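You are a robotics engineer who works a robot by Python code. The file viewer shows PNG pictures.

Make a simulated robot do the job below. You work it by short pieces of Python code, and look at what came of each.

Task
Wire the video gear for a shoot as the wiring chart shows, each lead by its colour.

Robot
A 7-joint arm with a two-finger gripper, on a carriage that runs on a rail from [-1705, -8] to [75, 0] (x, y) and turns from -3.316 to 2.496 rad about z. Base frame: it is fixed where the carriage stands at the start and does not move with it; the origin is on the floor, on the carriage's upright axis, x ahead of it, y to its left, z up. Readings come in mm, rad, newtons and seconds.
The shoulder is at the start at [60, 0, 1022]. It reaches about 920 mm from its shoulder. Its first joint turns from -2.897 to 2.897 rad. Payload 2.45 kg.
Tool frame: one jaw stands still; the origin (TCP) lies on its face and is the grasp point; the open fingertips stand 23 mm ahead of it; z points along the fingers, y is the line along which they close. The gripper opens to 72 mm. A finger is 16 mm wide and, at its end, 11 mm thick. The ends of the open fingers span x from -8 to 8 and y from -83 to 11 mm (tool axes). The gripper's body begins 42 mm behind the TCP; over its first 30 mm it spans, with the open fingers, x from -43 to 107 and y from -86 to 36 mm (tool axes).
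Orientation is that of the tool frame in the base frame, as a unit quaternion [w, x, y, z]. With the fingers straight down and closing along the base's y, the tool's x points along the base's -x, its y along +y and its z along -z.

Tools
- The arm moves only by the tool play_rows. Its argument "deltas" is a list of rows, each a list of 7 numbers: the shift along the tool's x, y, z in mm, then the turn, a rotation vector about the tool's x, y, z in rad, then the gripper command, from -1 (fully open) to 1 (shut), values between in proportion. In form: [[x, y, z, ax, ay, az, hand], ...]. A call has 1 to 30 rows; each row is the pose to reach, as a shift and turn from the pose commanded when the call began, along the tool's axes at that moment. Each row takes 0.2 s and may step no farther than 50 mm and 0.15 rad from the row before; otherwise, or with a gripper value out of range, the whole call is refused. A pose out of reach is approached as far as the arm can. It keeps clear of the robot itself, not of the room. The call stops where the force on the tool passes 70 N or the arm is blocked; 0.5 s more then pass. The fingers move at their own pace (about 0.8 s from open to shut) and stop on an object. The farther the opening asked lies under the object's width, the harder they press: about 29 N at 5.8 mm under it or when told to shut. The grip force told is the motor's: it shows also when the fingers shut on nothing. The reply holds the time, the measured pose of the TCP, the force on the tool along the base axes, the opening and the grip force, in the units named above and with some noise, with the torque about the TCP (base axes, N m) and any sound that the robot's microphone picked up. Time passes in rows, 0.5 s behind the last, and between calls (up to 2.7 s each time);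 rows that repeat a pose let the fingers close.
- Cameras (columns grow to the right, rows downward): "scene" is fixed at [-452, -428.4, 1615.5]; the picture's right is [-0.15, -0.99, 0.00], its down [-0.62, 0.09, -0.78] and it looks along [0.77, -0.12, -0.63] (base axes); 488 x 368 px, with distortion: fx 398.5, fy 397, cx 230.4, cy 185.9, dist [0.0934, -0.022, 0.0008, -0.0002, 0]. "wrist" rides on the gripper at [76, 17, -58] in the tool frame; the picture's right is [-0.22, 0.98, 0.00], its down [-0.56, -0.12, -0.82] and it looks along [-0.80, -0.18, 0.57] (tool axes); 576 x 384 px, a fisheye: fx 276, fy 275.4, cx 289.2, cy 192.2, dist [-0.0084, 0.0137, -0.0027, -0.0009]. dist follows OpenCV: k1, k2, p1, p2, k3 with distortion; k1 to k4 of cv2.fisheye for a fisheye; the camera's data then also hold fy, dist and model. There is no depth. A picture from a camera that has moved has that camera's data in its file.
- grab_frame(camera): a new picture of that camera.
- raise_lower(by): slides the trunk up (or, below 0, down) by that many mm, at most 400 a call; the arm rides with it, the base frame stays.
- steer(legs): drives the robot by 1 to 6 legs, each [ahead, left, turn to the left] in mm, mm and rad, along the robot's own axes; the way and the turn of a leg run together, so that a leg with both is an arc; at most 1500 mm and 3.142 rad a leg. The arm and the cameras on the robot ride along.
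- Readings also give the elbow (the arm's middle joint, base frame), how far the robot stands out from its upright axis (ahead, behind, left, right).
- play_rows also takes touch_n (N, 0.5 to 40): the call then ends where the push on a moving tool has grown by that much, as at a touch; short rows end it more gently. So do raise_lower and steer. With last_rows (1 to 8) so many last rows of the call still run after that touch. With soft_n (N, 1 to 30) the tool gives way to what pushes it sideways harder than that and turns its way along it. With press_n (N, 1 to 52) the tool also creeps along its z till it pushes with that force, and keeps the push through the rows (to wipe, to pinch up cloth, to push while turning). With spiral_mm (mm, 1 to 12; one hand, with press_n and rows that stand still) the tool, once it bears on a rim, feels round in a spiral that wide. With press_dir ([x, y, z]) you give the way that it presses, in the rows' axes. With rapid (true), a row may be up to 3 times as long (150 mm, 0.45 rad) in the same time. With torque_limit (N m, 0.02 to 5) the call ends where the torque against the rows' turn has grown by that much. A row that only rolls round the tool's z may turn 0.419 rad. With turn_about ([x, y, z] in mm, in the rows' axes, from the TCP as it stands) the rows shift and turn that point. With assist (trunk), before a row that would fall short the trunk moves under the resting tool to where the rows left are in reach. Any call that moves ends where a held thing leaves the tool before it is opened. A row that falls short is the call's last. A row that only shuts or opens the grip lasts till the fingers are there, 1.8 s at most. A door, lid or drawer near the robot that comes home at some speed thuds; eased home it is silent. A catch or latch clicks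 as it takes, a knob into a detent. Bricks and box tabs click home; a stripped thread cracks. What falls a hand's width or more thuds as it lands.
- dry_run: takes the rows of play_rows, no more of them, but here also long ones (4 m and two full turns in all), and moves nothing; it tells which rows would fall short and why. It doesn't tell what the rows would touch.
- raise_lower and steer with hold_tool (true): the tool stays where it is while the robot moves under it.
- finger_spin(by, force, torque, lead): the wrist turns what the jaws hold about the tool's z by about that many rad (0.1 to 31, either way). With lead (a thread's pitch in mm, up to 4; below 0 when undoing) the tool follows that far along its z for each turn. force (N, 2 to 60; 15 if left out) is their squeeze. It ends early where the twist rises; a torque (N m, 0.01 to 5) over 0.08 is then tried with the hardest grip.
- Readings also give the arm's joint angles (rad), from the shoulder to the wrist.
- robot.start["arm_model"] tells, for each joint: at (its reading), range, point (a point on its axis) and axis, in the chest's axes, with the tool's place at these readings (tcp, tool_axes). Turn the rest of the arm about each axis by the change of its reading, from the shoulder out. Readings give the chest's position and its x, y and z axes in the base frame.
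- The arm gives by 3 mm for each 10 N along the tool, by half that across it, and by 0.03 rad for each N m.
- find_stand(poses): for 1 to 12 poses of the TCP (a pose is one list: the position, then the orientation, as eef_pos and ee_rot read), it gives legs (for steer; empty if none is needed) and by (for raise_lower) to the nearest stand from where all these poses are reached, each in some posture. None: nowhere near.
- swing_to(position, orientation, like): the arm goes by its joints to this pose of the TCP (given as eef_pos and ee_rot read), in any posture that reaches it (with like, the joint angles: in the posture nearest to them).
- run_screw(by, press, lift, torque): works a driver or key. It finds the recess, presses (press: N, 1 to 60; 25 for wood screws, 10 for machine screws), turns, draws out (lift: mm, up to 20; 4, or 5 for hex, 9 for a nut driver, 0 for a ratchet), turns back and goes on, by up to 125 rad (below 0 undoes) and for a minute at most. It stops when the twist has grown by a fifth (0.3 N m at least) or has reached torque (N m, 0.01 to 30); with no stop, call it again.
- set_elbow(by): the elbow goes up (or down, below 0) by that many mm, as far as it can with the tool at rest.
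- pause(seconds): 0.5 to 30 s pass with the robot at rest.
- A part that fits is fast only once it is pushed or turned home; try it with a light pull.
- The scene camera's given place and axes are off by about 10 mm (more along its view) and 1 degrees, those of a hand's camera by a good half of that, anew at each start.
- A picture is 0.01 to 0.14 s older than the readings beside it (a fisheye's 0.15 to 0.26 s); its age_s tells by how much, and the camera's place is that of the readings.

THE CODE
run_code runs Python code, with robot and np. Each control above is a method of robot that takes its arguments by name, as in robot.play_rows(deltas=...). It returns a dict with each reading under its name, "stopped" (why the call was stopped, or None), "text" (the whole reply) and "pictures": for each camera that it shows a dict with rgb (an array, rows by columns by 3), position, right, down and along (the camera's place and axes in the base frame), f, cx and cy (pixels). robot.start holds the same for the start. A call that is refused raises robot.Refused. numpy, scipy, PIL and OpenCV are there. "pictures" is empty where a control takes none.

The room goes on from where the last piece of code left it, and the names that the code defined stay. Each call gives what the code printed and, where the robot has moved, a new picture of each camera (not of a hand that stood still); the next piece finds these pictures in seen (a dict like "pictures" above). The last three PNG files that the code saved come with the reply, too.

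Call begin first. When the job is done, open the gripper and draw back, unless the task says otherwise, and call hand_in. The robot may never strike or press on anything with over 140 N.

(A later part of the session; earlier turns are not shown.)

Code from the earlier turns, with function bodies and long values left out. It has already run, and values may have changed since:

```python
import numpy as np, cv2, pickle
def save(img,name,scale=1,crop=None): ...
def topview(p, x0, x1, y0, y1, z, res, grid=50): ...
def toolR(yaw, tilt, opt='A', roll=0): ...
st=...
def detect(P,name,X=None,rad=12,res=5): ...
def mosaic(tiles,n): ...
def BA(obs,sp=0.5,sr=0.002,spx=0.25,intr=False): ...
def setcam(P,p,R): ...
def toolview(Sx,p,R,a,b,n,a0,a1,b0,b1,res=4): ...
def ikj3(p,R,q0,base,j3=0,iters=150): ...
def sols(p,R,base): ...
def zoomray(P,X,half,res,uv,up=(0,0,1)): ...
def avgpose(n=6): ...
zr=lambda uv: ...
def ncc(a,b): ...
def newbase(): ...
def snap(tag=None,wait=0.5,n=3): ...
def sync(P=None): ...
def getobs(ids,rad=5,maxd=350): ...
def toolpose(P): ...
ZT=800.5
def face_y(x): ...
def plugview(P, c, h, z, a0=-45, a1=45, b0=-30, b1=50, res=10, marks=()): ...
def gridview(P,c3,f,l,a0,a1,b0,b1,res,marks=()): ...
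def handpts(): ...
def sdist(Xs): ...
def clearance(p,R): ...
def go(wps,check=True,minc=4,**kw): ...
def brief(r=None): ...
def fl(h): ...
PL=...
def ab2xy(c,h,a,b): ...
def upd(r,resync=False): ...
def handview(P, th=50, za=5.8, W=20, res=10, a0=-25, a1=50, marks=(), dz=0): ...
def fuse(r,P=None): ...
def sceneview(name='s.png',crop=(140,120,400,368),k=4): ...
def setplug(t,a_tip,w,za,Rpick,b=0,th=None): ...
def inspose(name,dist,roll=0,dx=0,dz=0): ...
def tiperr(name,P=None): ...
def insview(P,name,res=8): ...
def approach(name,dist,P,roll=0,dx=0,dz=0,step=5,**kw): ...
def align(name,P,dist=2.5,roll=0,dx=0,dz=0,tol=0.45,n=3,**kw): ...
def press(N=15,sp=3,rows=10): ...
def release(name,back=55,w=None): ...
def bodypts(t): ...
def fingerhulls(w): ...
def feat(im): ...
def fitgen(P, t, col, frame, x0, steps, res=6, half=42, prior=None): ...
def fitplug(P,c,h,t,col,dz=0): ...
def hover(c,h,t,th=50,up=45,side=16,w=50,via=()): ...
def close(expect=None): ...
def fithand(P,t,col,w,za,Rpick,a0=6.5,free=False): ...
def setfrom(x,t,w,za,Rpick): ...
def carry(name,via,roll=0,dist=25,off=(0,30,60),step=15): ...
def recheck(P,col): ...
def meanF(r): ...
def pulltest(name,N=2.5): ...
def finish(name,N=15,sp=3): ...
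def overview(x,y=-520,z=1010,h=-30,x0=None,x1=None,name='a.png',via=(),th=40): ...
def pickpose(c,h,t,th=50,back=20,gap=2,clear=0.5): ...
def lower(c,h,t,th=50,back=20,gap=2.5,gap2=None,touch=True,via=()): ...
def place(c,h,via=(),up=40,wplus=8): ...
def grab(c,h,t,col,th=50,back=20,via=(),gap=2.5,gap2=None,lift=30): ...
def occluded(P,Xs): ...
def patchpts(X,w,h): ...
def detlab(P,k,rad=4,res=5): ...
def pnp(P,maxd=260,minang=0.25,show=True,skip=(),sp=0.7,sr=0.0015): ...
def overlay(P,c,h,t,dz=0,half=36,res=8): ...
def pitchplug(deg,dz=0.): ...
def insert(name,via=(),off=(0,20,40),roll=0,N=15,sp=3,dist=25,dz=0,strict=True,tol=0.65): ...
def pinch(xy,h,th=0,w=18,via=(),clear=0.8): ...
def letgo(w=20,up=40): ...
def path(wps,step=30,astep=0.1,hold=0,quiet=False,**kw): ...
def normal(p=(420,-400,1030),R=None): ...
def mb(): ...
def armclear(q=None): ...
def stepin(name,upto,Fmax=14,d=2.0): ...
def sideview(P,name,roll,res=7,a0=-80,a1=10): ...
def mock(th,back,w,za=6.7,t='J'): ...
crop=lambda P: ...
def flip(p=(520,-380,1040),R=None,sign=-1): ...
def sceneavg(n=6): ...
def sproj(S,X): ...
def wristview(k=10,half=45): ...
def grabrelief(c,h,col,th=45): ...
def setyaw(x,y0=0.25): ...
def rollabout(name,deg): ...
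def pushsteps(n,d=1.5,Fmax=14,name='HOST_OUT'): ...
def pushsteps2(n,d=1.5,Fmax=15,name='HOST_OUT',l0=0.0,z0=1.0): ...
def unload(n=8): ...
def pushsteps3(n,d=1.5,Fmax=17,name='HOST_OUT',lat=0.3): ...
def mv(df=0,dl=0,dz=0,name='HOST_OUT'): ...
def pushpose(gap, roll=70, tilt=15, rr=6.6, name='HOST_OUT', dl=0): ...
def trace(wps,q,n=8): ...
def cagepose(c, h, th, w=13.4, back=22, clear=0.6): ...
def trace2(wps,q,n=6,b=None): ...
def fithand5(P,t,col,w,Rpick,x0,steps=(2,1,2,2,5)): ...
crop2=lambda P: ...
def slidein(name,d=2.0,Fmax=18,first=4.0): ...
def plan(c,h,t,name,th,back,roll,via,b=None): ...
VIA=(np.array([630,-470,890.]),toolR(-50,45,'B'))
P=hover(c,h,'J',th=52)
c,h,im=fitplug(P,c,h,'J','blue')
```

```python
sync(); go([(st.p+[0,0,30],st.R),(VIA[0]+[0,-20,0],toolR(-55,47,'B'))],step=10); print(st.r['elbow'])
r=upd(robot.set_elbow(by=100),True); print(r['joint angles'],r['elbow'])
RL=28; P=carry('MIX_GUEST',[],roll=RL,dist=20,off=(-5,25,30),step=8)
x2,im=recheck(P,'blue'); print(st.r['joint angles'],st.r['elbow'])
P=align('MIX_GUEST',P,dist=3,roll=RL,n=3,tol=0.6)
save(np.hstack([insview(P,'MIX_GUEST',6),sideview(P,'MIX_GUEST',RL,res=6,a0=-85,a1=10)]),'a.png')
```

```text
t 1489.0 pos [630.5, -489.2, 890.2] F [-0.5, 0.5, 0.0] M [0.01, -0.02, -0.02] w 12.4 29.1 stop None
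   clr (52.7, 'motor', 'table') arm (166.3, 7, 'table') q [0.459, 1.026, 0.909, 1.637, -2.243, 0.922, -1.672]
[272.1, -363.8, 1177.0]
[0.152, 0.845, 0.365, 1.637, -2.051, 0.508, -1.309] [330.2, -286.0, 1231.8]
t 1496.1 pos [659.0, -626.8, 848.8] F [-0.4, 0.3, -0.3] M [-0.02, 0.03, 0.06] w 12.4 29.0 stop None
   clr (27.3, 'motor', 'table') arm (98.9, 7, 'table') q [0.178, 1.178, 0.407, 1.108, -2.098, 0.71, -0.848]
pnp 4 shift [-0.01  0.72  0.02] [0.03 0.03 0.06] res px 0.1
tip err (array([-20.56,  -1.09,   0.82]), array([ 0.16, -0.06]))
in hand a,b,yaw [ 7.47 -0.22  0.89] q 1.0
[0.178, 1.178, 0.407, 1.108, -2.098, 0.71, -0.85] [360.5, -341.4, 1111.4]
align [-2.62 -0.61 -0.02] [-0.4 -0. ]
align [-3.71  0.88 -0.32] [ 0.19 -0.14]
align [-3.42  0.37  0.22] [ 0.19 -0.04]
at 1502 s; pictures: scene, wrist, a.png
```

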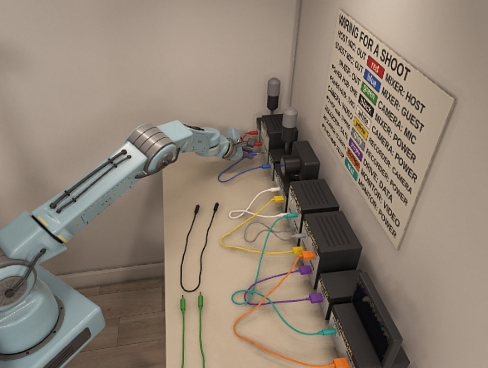

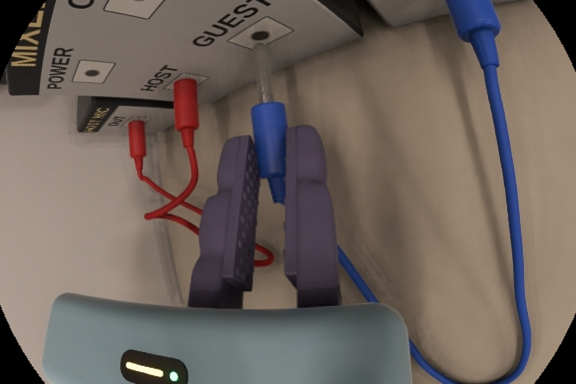

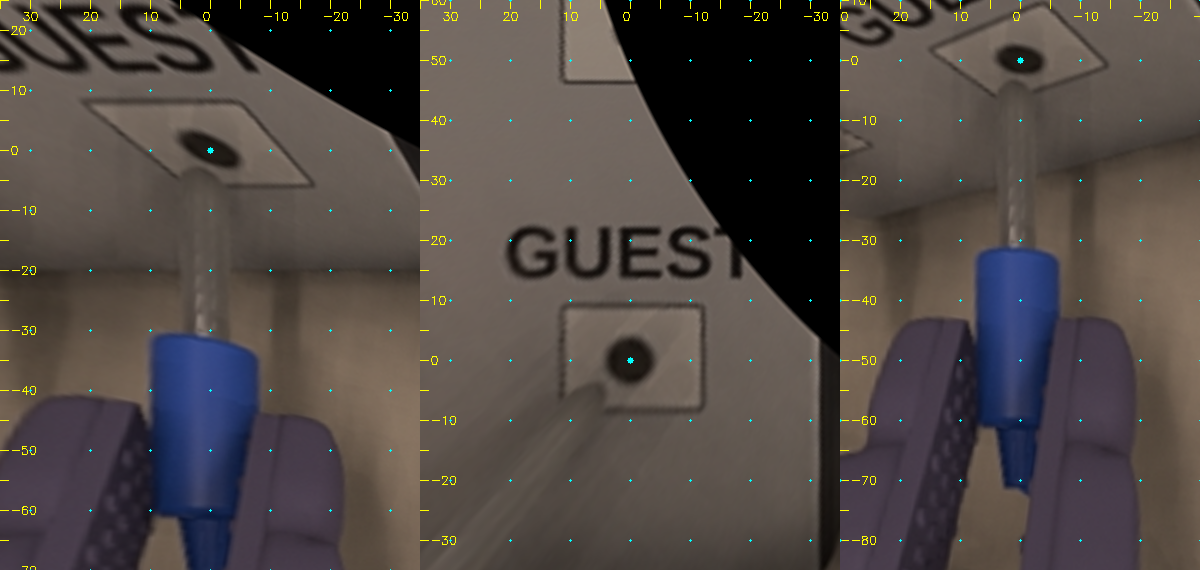

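```python
r=mv(0,-0.5,-0.2,'MIX_GUEST')
ok=slidein('MIX_GUEST')
P=snap(); save(sideview(P,'MIX_GUEST',RL,res=8,a0=-70,a1=15),'a.png')
if ok:
    r=mv(-3,0.2,0,'MIX_GUEST')
    if pulltest('MIX_GUEST'): release('MIX_GUEST')
```

```text
[-2.29  0.09 -0.43] [ 0.07 -0.02] cmd [-3.  -0.5 -0.2] F [ 0.21 -0.37  0.08] j4 1.025 1095.3 987.8 (97.1, 7, 'table')
[-0.7  -1.03  0.13] [ 0.12 -0.07] cmd [-1.5 -0.5 -0.2] F [-0.05  0.14  0.32] j4 1.023 1097.7 987.8 (97.6, 7, 'table')
[ 0.81 -0.5   0.43] [ 0.07 -0.02] cmd [ 0.  -0.5 -0.2] F [-0.08  0.31  0.  ] j4 1.012 1092.9 987.8 (97.8, 7, 'table')
[ 2.21 -0.47  0.37] [ 0.1  -0.02] cmd [ 1.5 -0.5 -0.2] F [ 0.06 -0.35  0.15] j4 1.005 1091.6 987.8 (97.9, 7, 'table')
[ 4.38 -1.53  0.61] [0.12 0.08] cmd [ 3.  -0.5 -0.2] F [1.01 0.02 0.98] j4 1.0 1089.5 987.8 (97.6, 7, 'table')
[ 4.45 -1.44  0.78] [0.15 0.12] cmd [ 4.5  -0.5  -0.05] F [0.91 0.48 0.64] j4 1.0 1089.5 987.8 (97.6, 7, 'table')
[ 7.23 -1.19  1.43] [0.12 0.26] cmd [ 6.   -0.5  -0.05] F [0.54 0.09 1.33] j4 0.986 1088.9 987.8 (98.0, 7, 'table')
[ 8.32 -0.45  0.29] [0.09 0.43] cmd [ 8.   -0.5   0.15] F [ 0.87 -0.61  2.08] j4 0.979 1090.7 987.8 (96.2, 7, 'table')
[10.19 -1.06  1.42] [-0.    0.31] cmd [10.   -0.5   0.46] F [ 0.08 -0.71  0.62] j4 0.969 1088.3 987.8 (97.8, 7, 'table')
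[10.83 -0.33  1.24] [-0.1   0.26] cmd [12.   -0.61  0.46] F [ 1.08 -1.69 -0.46] j4 0.958 1083.9 987.8 (98.2, 7, 'table')
[12.7  -0.98  0.63] [0.15 0.05] cmd [14.   -0.86  0.46] F [ 3.71 -1.21 -0.47] j4 0.953 1083.9 987.8 (97.7, 7, 'table')
[16.   -0.57  1.6 ] [0.2  0.24] cmd [16.   -1.04  0.46] F [ 2.96 -0.79  1.32] j4 0.939 1082.1 987.8 (98.1, 7, 'table')
[17.25 -1.57  0.76] [0.09 0.17] cmd [18.   -1.16  0.66] F [ 2.86 -1.37  0.17] j4 0.932 1080.9 987.8 (97.4, 7, 'table')
[19.38 -0.86  1.18] [0.08 0.12] cmd [20.   -1.37  0.66] F [ 5.22 -1.35 -0.32] j4 0.916 1078.2 987.8 (98.7, 7, 'table')
[20.13 -0.85  1.12] [ 0.13 -0.02] cmd [22.   -1.57  0.66] F [ 8.09 -2.05  0.07] j4 0.911 1078.7 987.8 (98.9, 7, 'table')
[20.51 -0.43  0.59] [ 0.2  -0.06] cmd [24.   -1.88  0.66] F [10.04 -2.47 -0.42] j4 0.906 1077.0 987.8 (98.3, 7, 'table')
[21.16 -0.14  1.47] [ 0.46 -0.11] cmd [26.   -2.25  0.66] F [11.84 -2.11 -0.41] j4 0.904 1077.7 988.2 (99.5, 7, 'table')
[23.57 -0.52  1.61] [ 0.53 -0.04] cmd [28.   -2.56  0.66] F [ 9.84  0.32 -0.57] j4 0.895 1076.7 988.2 (99.4, 7, 'table')
[25.84 -0.61  1.24] [ 0.45 -0.09] cmd [30.   -2.56  0.66] F [ 9.41 -0.22 -0.16] j4 0.88 1073.5 988.2 (98.8, 7, 'table')
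[27.92 -0.24  1.44] [ 0.47 -0.02] cmd [32.   -2.56  0.66] F [ 9.39 -0.26 -0.5 ] j4 0.867 1072.8 988.2 (99.0, 7, 'table')
[30.41 -0.62  1.29] [ 0.42 -0.07] cmd [34.   -2.56  0.66] F [ 9.08 -0.53 -0.26] j4 0.855 1073.1 988.2 (99.3, 7, 'table')
t 1526.8 pos [660.7, -677.3, 848.7] F [-0.3, 9.7, -0.1] M [0.06, 0.0, 0.11] w 12.4 28.7 stop None
   > mean force: [-0.58, 9.08, -0.26]
   > heard: snap
[30.35 -0.66  1.52] [0.38 0.09] cmd [31.   -2.36  0.66] F [ 3.62  1.14 -0.04] j4 0.857 1068.0 988.2 (98.9, 7, 'table')
pull 2.6 N depth 30.3 -> 29.8
t 1538.0 pos [640.1, -633.4, 891.6] F [0.7, 0.3, 0.1] M [-0.04, -0.02, 0.01] w 22.2 0.0 stop None
   clr (30.6, 'motor', 'table') arm (138.0, 7, 'table') q [0.225, 1.091, 0.431, 1.18, -2.077, 0.71, -0.885]
at 1538 s; pictures: scene, wrist, a.png
```

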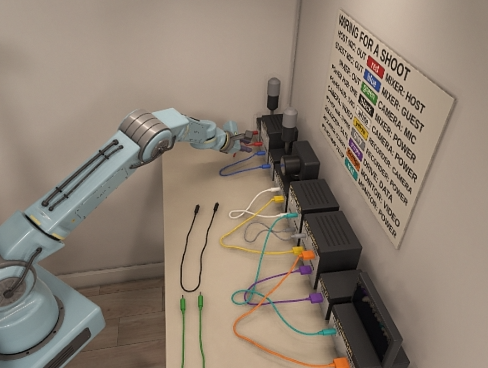

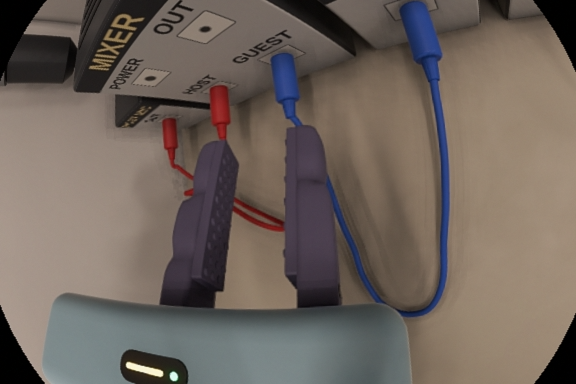

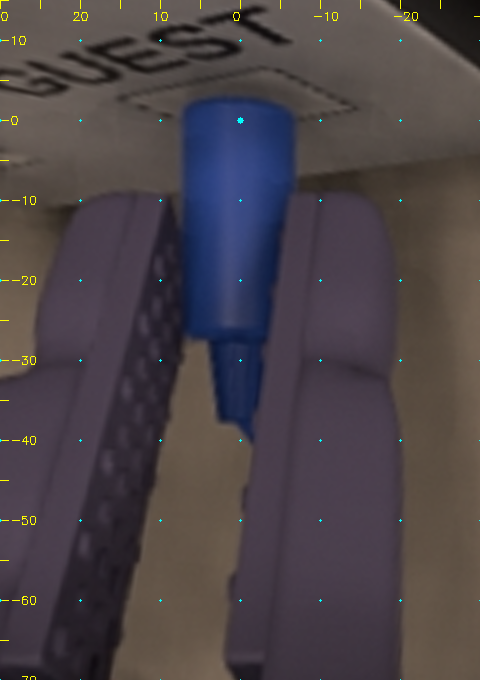

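```python
sync(); go([(st.p+[-40,70,80],st.R)],step=12,quiet=True)
flip((430,-400,1030),toolR(-20,40,'B'),-1)
P=snap(); save(topview(P,200,660,-720,-340,ZT+5,2.2),'a.png'); sceneview()
for roll in (45,50,55): plan([450,-495],-25,'D','MIX_POWER',53,21,roll,100)
```

```text
like [ 0.26  0.22  0.    2.15 -1.85 -0.51 -1.52]
t 1546.5 pos [429.4, -400.9, 1029.1] F [0.5, 1.2, 0.0] M [-0.03, -0.01, -0.02] w 22.2 0.0 stop None
[0.258, 0.222, 0.0, 2.154, -1.836, -0.51, -1.545] [183.6, -146.5, 1374.4]
plug tilt 53.0 tip [14.99 -5.3  43.87]
reach 722.3 clr (17.6, 'camera', 'mixer')
start [ 0.39  0.81  0.    2.1   2.06  0.89 -0.02]
   True [0.39 0.58 0.   2.11 1.88 0.73 0.31] (22.9, 'motor', 'table')
   True [-0.05  1.1   0.    0.96 -1.73  0.4  -0.54] (83.9, 'body', 'endwall')
   True [-0.03  1.2   0.    0.86 -1.74  0.38 -0.53] (48.3, 'camera', 'mixer')
   True [ 0.01  1.33  0.    0.57 -1.25  0.36 -1.06] (14.5, 'camera', 'mixer')
start [ 0.39  0.81  0.    2.1  -0.61 -0.89 -2.7 ]
   True [ 0.39  0.58  0.    2.11 -0.88 -0.73 -2.45] (22.9, 'motor', 'table')
   True [-0.05  1.1   0.    0.96  1.61 -0.4   2.8 ] (83.9, 'body', 'endwall')
   True [-0.03  1.2   0.    0.86  1.59 -0.38  2.8 ] (48.3, 'camera', 'mixer')
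   True [ 0.01  1.33  0.    0.57  2.07 -0.36  2.27] (14.5, 'camera', 'mixer')
plug tilt 53.0 tip [14.99 -5.3  43.87]
reach 717.4 clr (15.5, 'camera', 'mixer')
start [ 0.39  0.81  0.    2.1   2.06  0.89 -0.02]
   True [0.39 0.58 0.   2.11 1.88 0.73 0.31] (22.9, 'motor', 'table')
   True [-0.04  1.09  0.    1.   -1.98  0.38 -0.22] (80.1, 'camera', 'mixer')
   True [-0.02  1.2   0.    0.9  -2.02  0.36 -0.18] (47.1, 'camera', 'mixer')
   True [ 0.02  1.31  0.    0.64 -1.53  0.3  -0.68] (12.2, 'camera', 'mixer')
start [ 0.39  0.81  0.    2.1  -0.61 -0.89 -2.7 ]
   True [ 0.39  0.58  0.    2.11 -0.88 -0.73 -2.45] (22.9, 'motor', 'table')
   True [-0.04  1.09  0.    1.    1.35 -0.38  3.12] (80.1, 'camera', 'mixer')
   True [-0.02  1.2   0.    0.9   1.31 -0.36  3.14] (47.1, 'camera', 'mixer')
   True [ 0.02  1.31  0.    0.64  1.76 -0.3   2.61] (12.2, 'camera', 'mixer')
plug tilt 53.0 tip [14.99 -5.3  43.87]
reach 713.2 clr (15.8, 'camera', 'mixer')
start [ 0.39  0.81  0.    2.1   2.06  0.89 -0.02]
   True [0.39 0.58 0.   2.11 1.88 0.73 0.31] (22.9, 'motor', 'table')
   True [-0.04  1.09  0.    1.04 -2.24  0.4   0.1 ] (76.4, 'camera', 'mixer')
   True [-0.02  1.19  0.    0.94 -2.28  0.38  0.14] (47.3, 'camera', 'mixer')
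   True [ 0.02  1.3   0.    0.69 -1.89  0.27 -0.24] (12.5, 'camera', 'mixer')
start [ 0.39  0.81  0.    2.1  -0.61 -0.89 -2.7 ]
   True [ 0.39  0.58  0.    2.11 -0.88 -0.73 -2.45] (22.9, 'motor', 'table')
   True [-0.04  1.09  0.    1.04  1.1  -0.4  -2.85] (76.4, 'camera', 'mixer')
   True [-0.02  1.19  0.    0.94  1.05 -0.38 -2.81] (47.3, 'camera', 'mixer')
   True [ 0.02  1.3   0.    0.69  1.39 -0.27  3.04] (12.5, 'camera', 'mixer')
at 1547 s; pictures: scene, wrist, a.png, s.png
```

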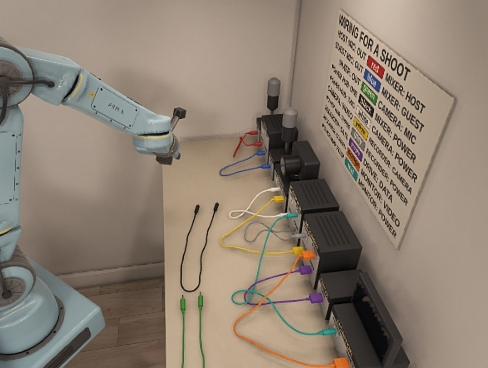

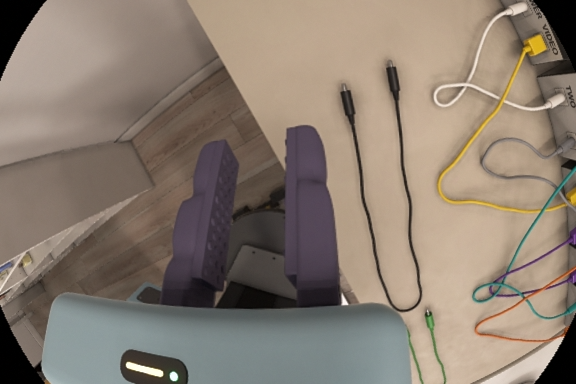

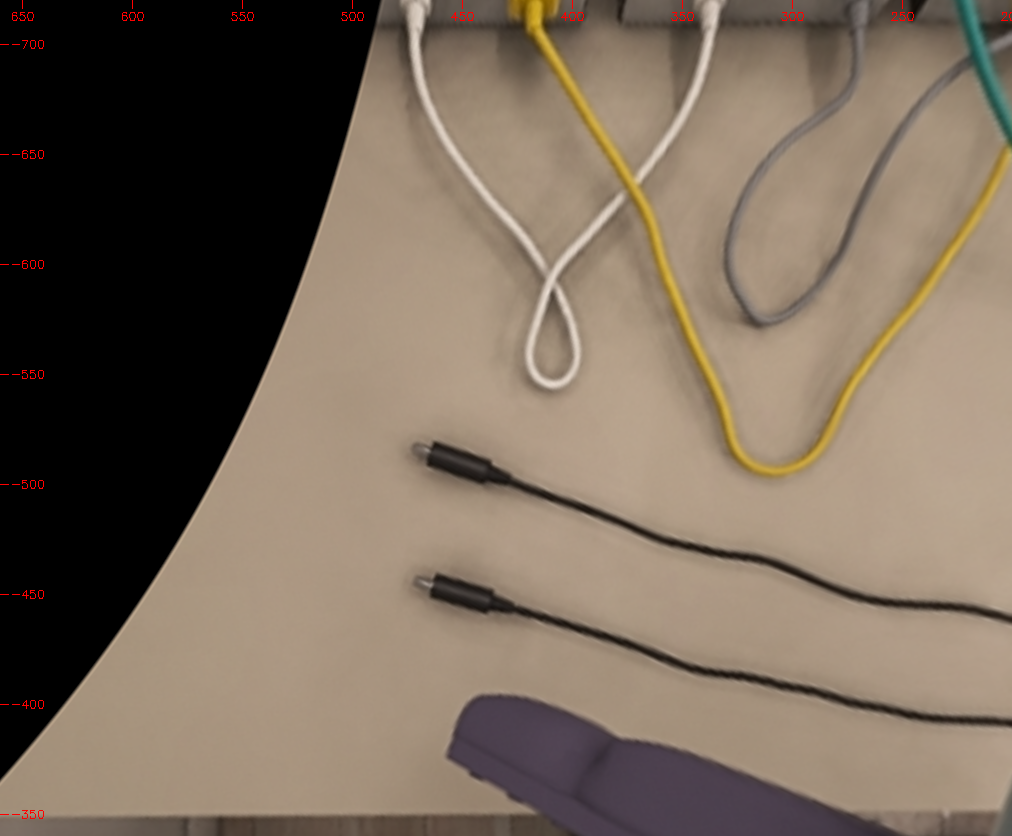

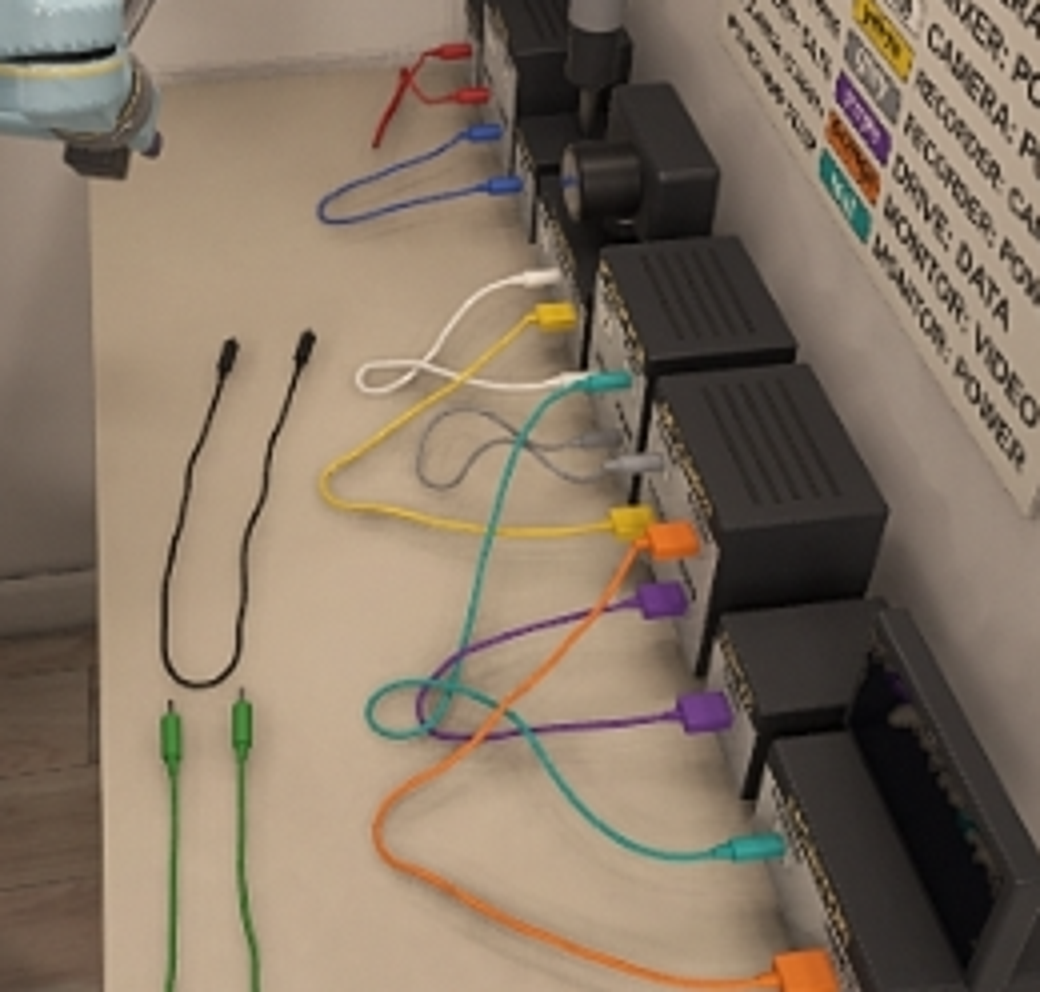

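```python
for roll in (0,-10,10): plan([451,-510],-17,'D','HUB_ONE',50,20,roll,110)
print(st.r['joint angles'],st.r['chest position'])
```

```text
plug tilt 50.0 tip [15.41 -5.3  41.87]
reach 550.7 clr (51.3, 'body', 'lens')
start [0.43 0.83 0.   1.98 1.77 0.81 0.19]
   True [0.43 0.6  0.   1.97 1.49 0.74 0.59] (27.8, 'motor', 'table')
   True [ 0.36  0.62  0.    1.84 -2.04  0.43 -0.98] (109.0, 'body', 'lens')
   True [ 0.37  0.72  0.    1.79 -2.19  0.45 -0.85] (72.4, 'camera', 'hub')
   True [ 0.4   0.78  0.    1.65 -2.02  0.39 -1.02] (47.3, 'body', 'lens')
start [ 0.43  0.83  0.    1.98 -0.95 -0.81 -2.53]
   True [ 0.43  0.6   0.    1.97 -1.27 -0.74 -2.17] (27.8, 'motor', 'table')
   True [ 0.36  0.62  0.    1.84  1.32 -0.43  2.38] (109.0, 'body', 'lens')
   True [ 0.37  0.72  0.    1.79  1.18 -0.45  2.52] (72.4, 'camera', 'hub')
   True [ 0.4   0.78  0.    1.65  1.32 -0.39  2.32] (47.3, 'body', 'lens')
plug tilt 50.0 tip [15.41 -5.3  41.87]
reach 561.1 clr (51.3, 'body', 'lens')
start [0.43 0.83 0.   1.98 1.77 0.81 0.19]
   True [0.43 0.6  0.   1.97 1.49 0.74 0.59] (27.8, 'motor', 'table')
   True [ 0.32  0.64  0.    1.8  -1.86  0.57 -1.34] (106.4, 'body', 'lens')
   True [ 0.34  0.74  0.    1.75 -1.96  0.57 -1.23] (74.2, 'camera', 'hub')
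   True [ 0.37  0.8   0.    1.61 -1.83  0.53 -1.38] (47.3, 'body', 'lens')
start [ 0.43  0.83  0.    1.98 -0.95 -0.81 -2.53]
   True [ 0.43  0.6   0.    1.97 -1.27 -0.74 -2.17] (27.8, 'motor', 'table')
   True [ 0.32  0.64  0.    1.8   1.57 -0.57  2.1 ] (106.4, 'body', 'lens')
   True [ 0.34  0.74  0.    1.75  1.47 -0.57  2.2 ] (74.2, 'camera', 'hub')
   True [ 0.37  0.8   0.    1.61  1.58 -0.53  2.02] (47.3, 'body', 'lens')
plug tilt 50.0 tip [15.41 -5.3  41.87]
reach 540.9 clr (50.0, 'camera', 'hub')
start [0.43 0.83 0.   1.98 1.77 0.81 0.19]
   True [0.43 0.6  0.   1.97 1.49 0.74 0.59] (27.8, 'motor', 'table')
   True [ 0.4   0.61  0.    1.88 -2.44  0.35 -0.45] (111.6, 'camera', 'hub')
   True [ 0.41  0.71  0.    1.83 -2.58  0.39 -0.33] (67.8, 'camera', 'hub')
   True [ 0.44  0.77  0.    1.69 -2.45  0.3  -0.45] (46.7, 'body', 'hub')
start [ 0.43  0.83  0.    1.98 -0.95 -0.81 -2.53]
   True [ 0.43  0.6   0.    1.97 -1.27 -0.74 -2.17] (27.8, 'motor', 'table')
   True [ 0.4   0.61  0.    1.88  0.88 -0.35  2.86] (111.6, 'camera', 'hub')
   True [ 0.42  0.71  0.    1.83  0.75 -0.38  3.  ] (67.8, 'camera', 'hub')
   True [ 0.44  0.77  0.    1.69  0.84 -0.3   2.84] (46.7, 'body', 'hub')
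[0.26, 0.222, 0.0, 2.152, -1.838, -0.511, -1.541] [70.6, 0.4, 986.7]
at 1547 s; pictures: none, as the robot has not moved
```

```python
st.minarm=30
c=np.array([451,-510.]);h=-17
P=hover(c,h,'D',th=50); c,h,im=fitplug(P,c,h,'D','black'); save(cv2.resize(im,(500,500)),'a.png'); print(st.r['elbow'])
P0=grab(c,h,'D','black',th=50,back=20,gap=3,gap2=4); print(st.r['joint angles'],st.r['elbow'])
```

```text
t 1550.1 pos [424.2, -527.3, 866.7] F [0.0, 0.6, -0.3] M [-0.01, -0.01, 0.02] w 49.6 0.0 stop None
   clr (61.8, 'motor', 'table') arm (134.4, 7, 'table') q [0.489, 0.749, 0.052, 1.943, -1.143, -0.733, -2.374]
fit black [ 450.45 -510.4   -18.8 ] q 0.86
[220.9, -327.5, 1258.9]
touch True corner z 799.32 err a,b,z [ 0.5  -0.45 -1.17] F [-0.1, 0.0, 0.2] w 18.6 (88.1, 7, 'table')
closed w 10.4 28.6 F [-0.2, -0.3, -1.4]
in hand a,b,yaw [ 6.8  -0.54 -0.83] q 0.86
plug tilt 49.919416042692696 tip [15.72 -4.49 42.18]
[0.456, 0.764, 0.042, 1.995, -0.991, -0.742, -2.494] [229.0, -329.0, 1251.4]
at 1561 s; pictures: scene, wrist, a.png, h.png
```

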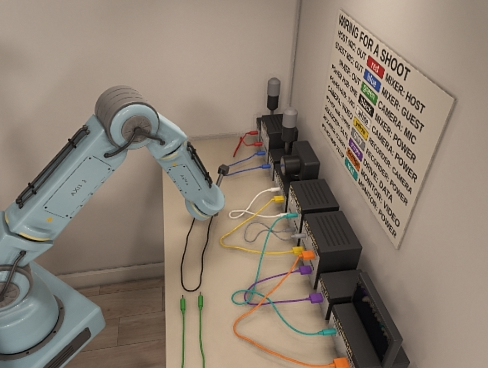

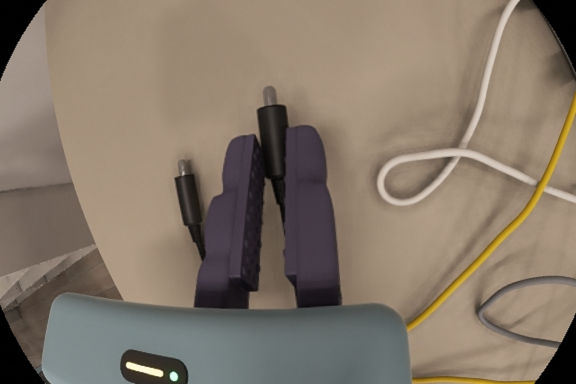

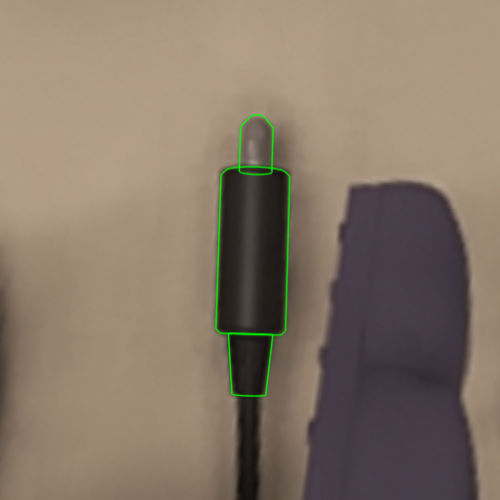

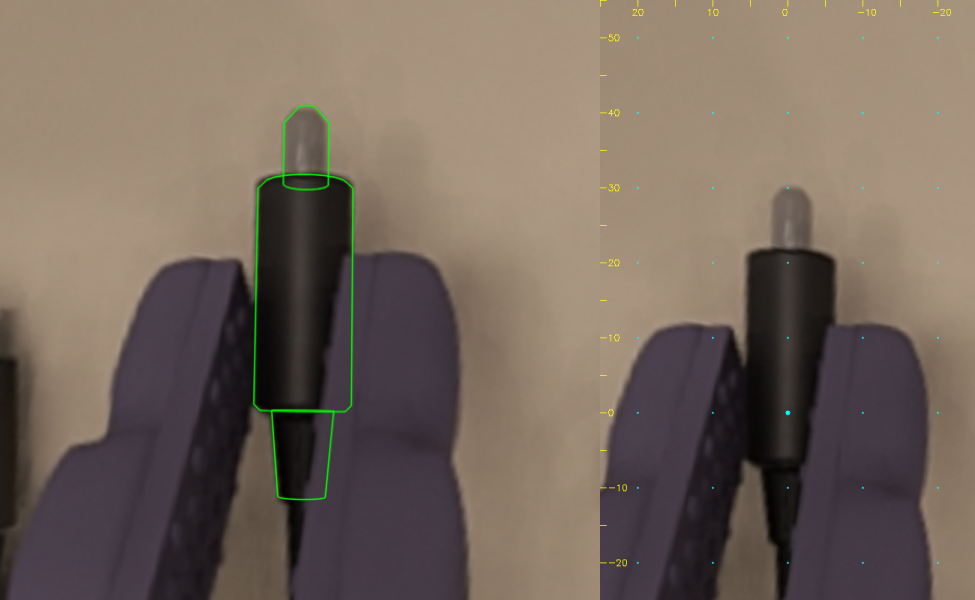

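```python
sync(); go([(st.p+[0,0,70],st.R),(np.array([390,-560,945.]),toolR(-58,36,'B'))],step=10); print(st.r['elbow'])
RL=0; P=carry('HUB_ONE',[],roll=RL,dist=25,off=(0,20,20),step=8)
x2,im=recheck(P,'black'); print(st.r['joint angles'],st.r['elbow'])
P=align('HUB_ONE',P,dist=2.5,roll=RL,n=3,tol=0.6)
save(insview(P,'HUB_ONE',6),'a.png')
```

```text
t 1565.1 pos [391.4, -559.6, 945.2] F [0.4, 0.4, 0.9] M [-0.03, 0.0, 0.0] w 10.4 28.4 stop None
   clr (55.3, 'motor', 'table') arm (238.8, 7, 'hub') q [0.166, 0.557, -0.258, 1.894, -1.881, -0.227, -1.15]
[259.4, -240.7, 1312.1]
t 1569.6 pos [343.9, -644.4, 911.1] F [0.1, 0.9, 0.1] M [0.02, 0.03, 0.0] w 10.4 28.8 stop None
   clr (72.6, 'camera', 'hub') arm (176.9, 7, 'hub') q [0.518, 0.733, 0.209, 1.791, -2.173, 0.571, -1.016]
pnp 5 shift [ 0.68  0.47 -0.82] [ 0.04 -0.01  0.02] res px 0.12
tip err (array([-25.73,   1.03,   1.28]), array([ 0.11, -0.03]))
in hand a,b,yaw [ 6.75 -0.44  0.37] q 0.75
[0.518, 0.733, 0.209, 1.791, -2.173, 0.571, -1.016] [212.7, -324.0, 1267.0]
align [-2.32 -0.23 -0.08] [0.1  0.07]
at 1572 s; pictures: scene, wrist, a.png
```

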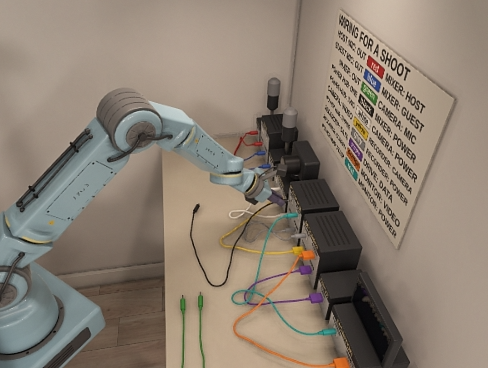

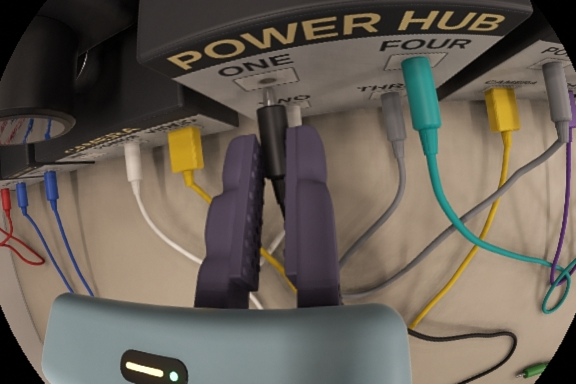

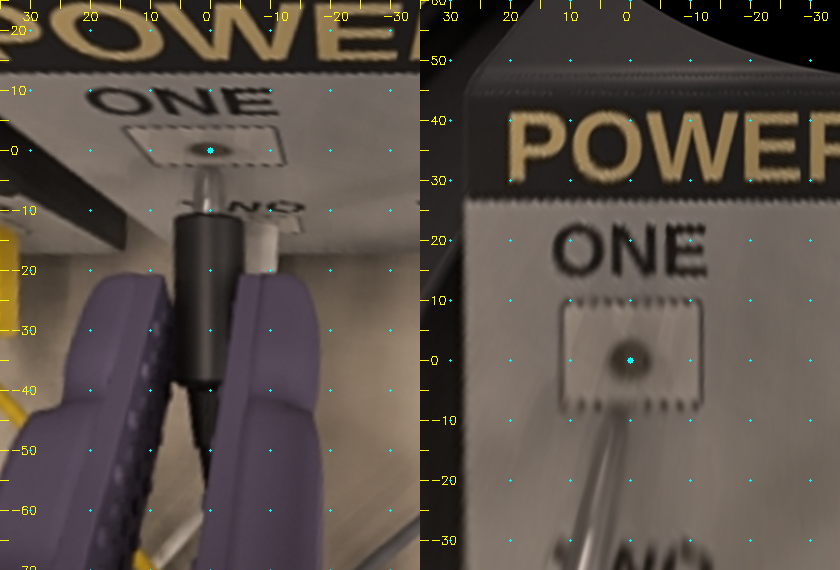

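```python
ok=finish('HUB_ONE',15,3); P=pnp(snap(),show=False); save(insview(P,'HUB_ONE',6),'a.png'); print(ok)
```

```text
t 1576.0 pos [344.3, -681.2, 912.1] F [-0.6, 4.0, 1.5] M [-0.07, -0.04, 0.02] w 10.4 29.0 stop stopped in row 10: it sank and bears again, or is held from two sides; the commanded pose is now the measured one
   > mean force: [-0.6, 6.78, 0.54]
   > the tool went since the first touch: [-0.2, -7.2, 0.7]
   > heard: snap
depth (array([10.42, -0.08,  1.12]), array([ 0.43, -1.23]))
pull 4.6 N depth 10.4 -> 10.4
t 1586.3 pos [338.4, -638.5, 962.4] F [-0.1, -0.6, 0.3] M [0.01, -0.02, 0.02] w 20.4 0.1 stop None
   clr (58.3, 'body', 'lens') arm (206.4, 7, 'hub') q [0.496, 0.623, 0.161, 1.784, -1.866, 0.466, -1.257]
True
at 1587 s; pictures: scene, wrist, a.png
```

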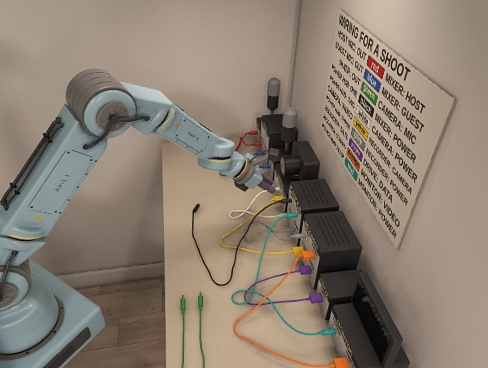

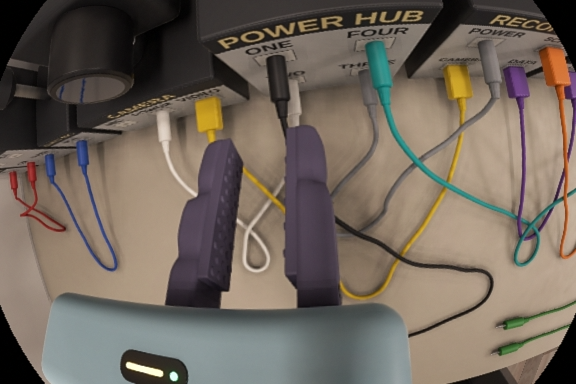

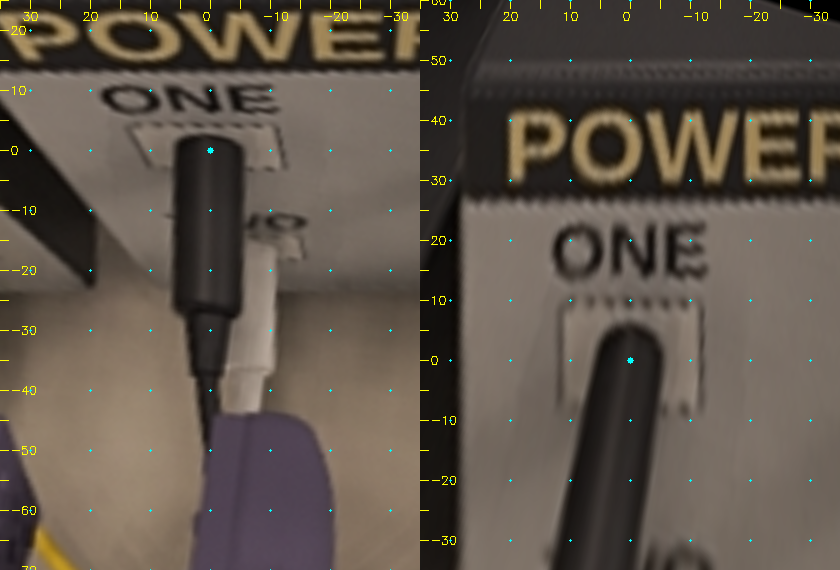

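```python
sync(); go([(st.p+[20,70,50],st.R)],step=12,quiet=True)
flip((430,-400,1030),toolR(-20,40,'B'),-1)
P=snap(); save(topview(P,200,660,-720,-340,ZT+5,1.8),'s.png')
c=np.array([450,-450.]);h=-15
c,h,im=fitplug(P,c,h,'D','black')
P=hover(c,h,'D',th=53); c,h,im=fitplug(P,c,h,'D','black'); save(cv2.resize(im,(500,500)),'a.png'); print(st.r['elbow'])
```

```text
like [ 0.26  0.22  0.    2.15 -1.84 -0.51 -1.54]
t 1594.4 pos [429.5, -400.0, 1030.6] F [-0.6, 0.4, 0.5] M [-0.01, -0.01, -0.01] w 20.4 0.1 stop None
[0.276, 0.222, 0.023, 2.152, -1.84, -0.501, -1.538] [180.1, -149.5, 1375.7]
fit black [ 455.31 -448.35  -28.5 ] q 0.89
t 1597.6 pos [426.2, -459.6, 864.5] F [0.6, -0.3, -0.4] M [-0.05, 0.0, 0.01] w 50.5 0.1 stop None
   clr (57.9, 'motor', 'table') arm (126.3, 7, 'table') q [0.304, 0.677, -0.051, 2.232, -0.508, -0.883, -2.688]
fit black [ 454.34 -448.83  -28.1 ] q 0.86
[255.6, -287.8, 1280.6]
at 1598 s; pictures: scene, wrist, s.png, a.png
```

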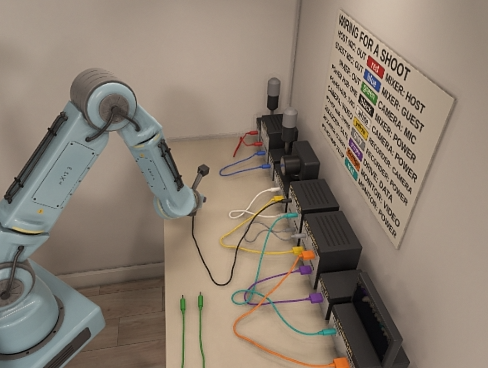

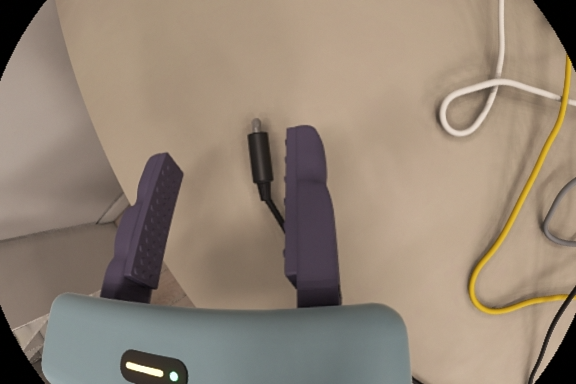

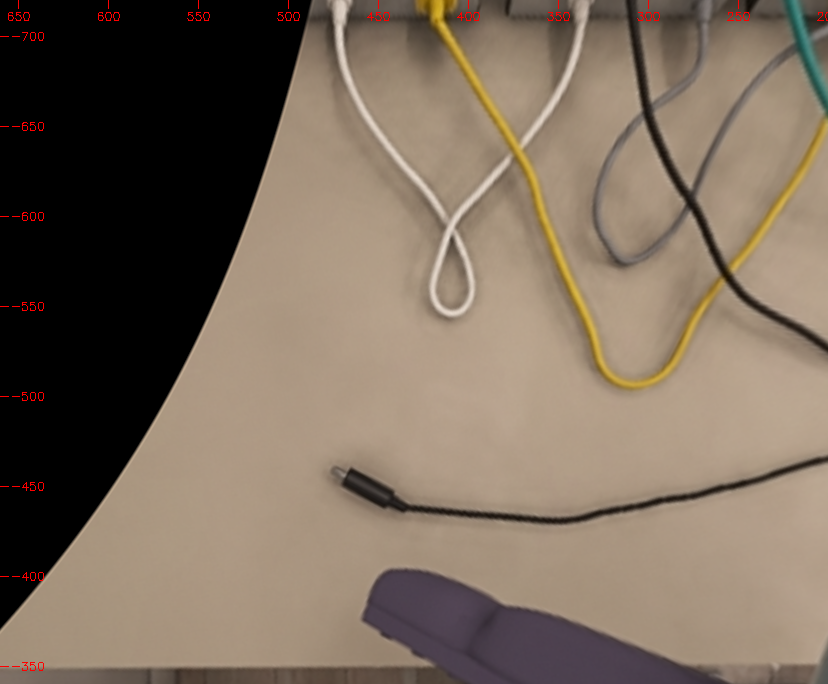

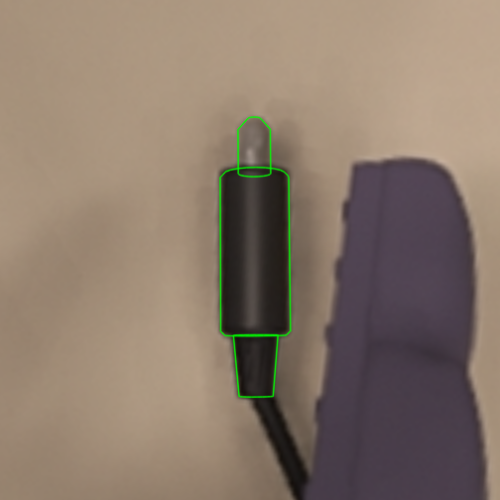

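```python
P0=grab(c,h,'D','black',th=53,back=21,gap=3,gap2=4); print(st.r['joint angles'],st.r['elbow'])
sync(); go([(st.p+[10,0,80],st.R),(np.array([540,-470,975.]),toolR(-42,42,'B')),(np.array([660,-520,975.]),toolR(-52,52,'B'))],step=10); print(st.r['elbow'])
sceneview()
```

```text
touch True corner z 800.73 err a,b,z [-1.43 -0.11  0.28] F [0.6, -0.5, 0.9] w 18.4 (82.2, 7, 'table')
closed w 10.7 28.4 F [-0.6, 0.2, 0.8]
in hand a,b,yaw [ 9.65 -0.49 -0.79] q 0.86
plug tilt 52.799244166639596 tip [16.45 -4.7  45.62]
[0.248, 0.707, -0.093, 2.258, -0.45, -0.949, -2.69] [272.5, -287.3, 1267.7]
t 1617.7 pos [659.4, -520.6, 974.3] F [0.7, -0.4, 0.2] M [0.02, 0.02, -0.01] w 10.7 29.1 stop None
   clr (51.7, 'motor', 'table') arm (238.1, 7, 'table') q [-0.248, 0.777, -0.297, 1.48, -0.74, 0.04, -2.135]
[386.2, -200.2, 1253.7]
at 1618 s; pictures: scene, wrist, h.png, s.png
```

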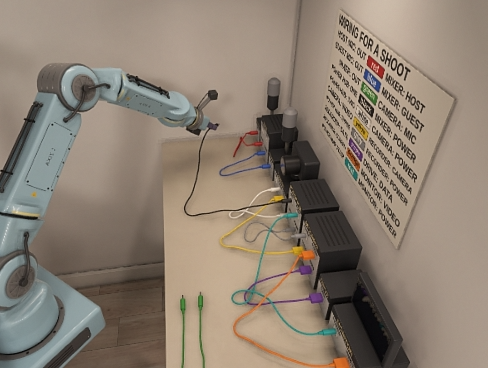

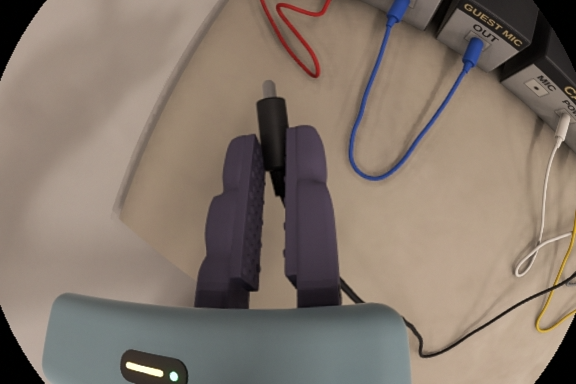

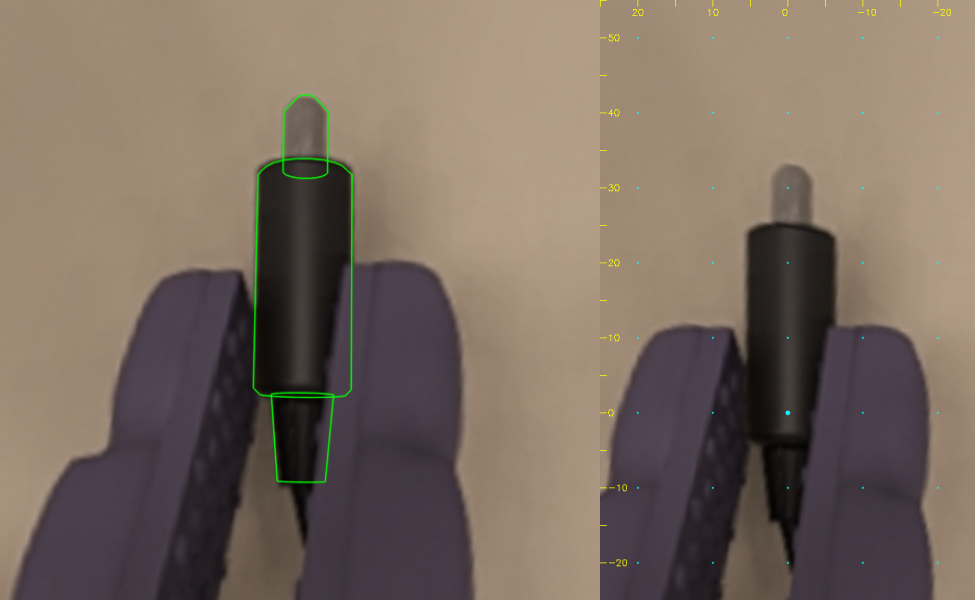

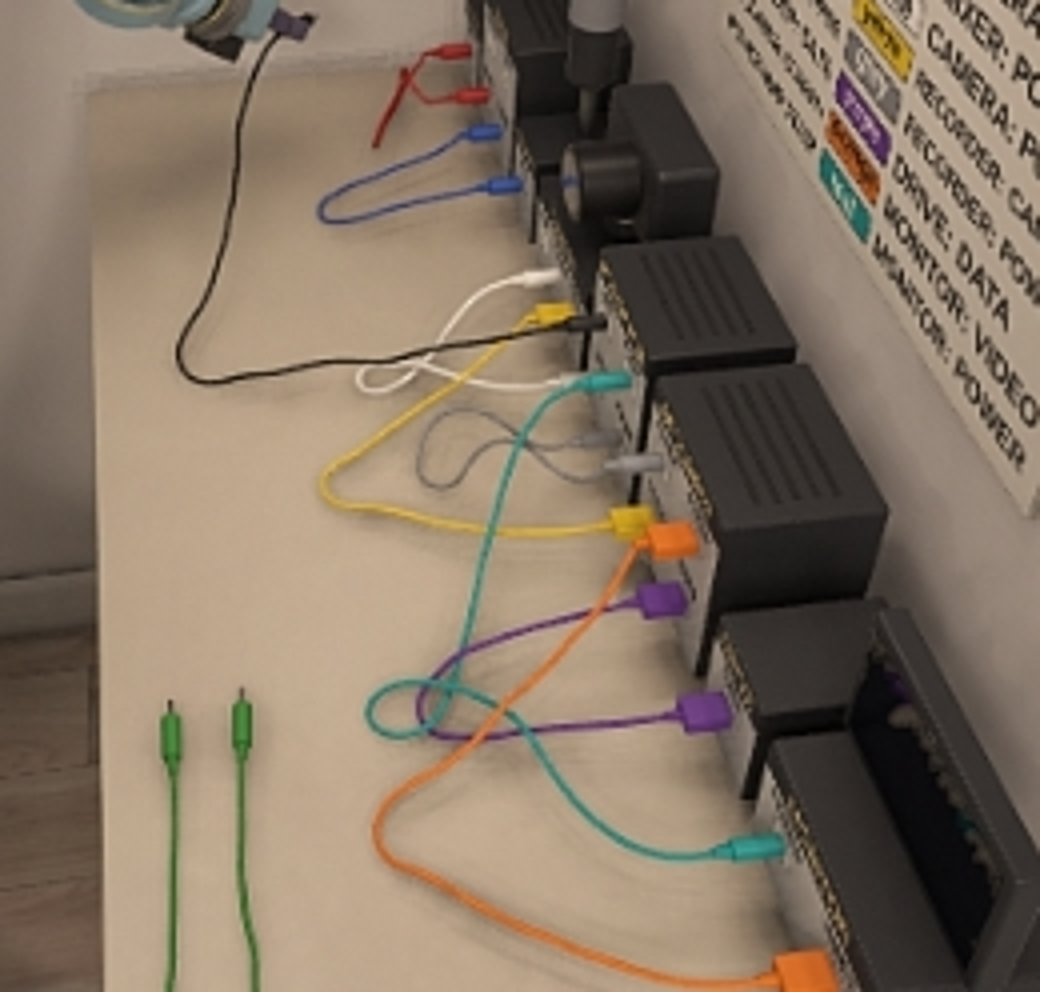

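```python
RL=50; P=carry('MIX_POWER',[],roll=RL,dist=22,off=(-10,30,25),step=8)
x2,im=recheck(P,'black'); print(st.r['joint angles'],st.r['elbow'],meanF(st.r))
P=align('MIX_POWER',P,dist=2.5,roll=RL,n=3,tol=0.6)
save(np.hstack([insview(P,'MIX_POWER',6),sideview(P,'MIX_POWER',RL,res=6,a0=-85,a1=10)]),'a.png')
```

```text
t 1623.8 pos [720.2, -641.8, 898.4] F [0.2, -0.8, 0.0] M [0.0, 0.02, -0.02] w 9.8 29.1 stop None
   clr (46.0, 'camera', 'mixer') arm (120.2, 7, 'table') q [-0.276, 1.29, -0.702, 0.899, 0.047, -0.023, -1.463]
pnp 2 shift [-0.08  0.68 -1.44] [ 0.02 -0.    0.  ] res px 0.02
tip err (array([-23.76,   0.95,  -1.45]), array([0.06, 0.2 ]))
in hand a,b,yaw [ 9.89 -0.66 -0.12] q 0.87
[-0.276, 1.288, -0.702, 0.899, 0.047, -0.024, -1.463] [463.4, -240.2, 1072.3] [-0.27  0.19 -0.32]
align [-0.88 -0.47  0.74] [ 0.12 -0.2 ]
at 1626 s; pictures: scene, wrist, a.png
```

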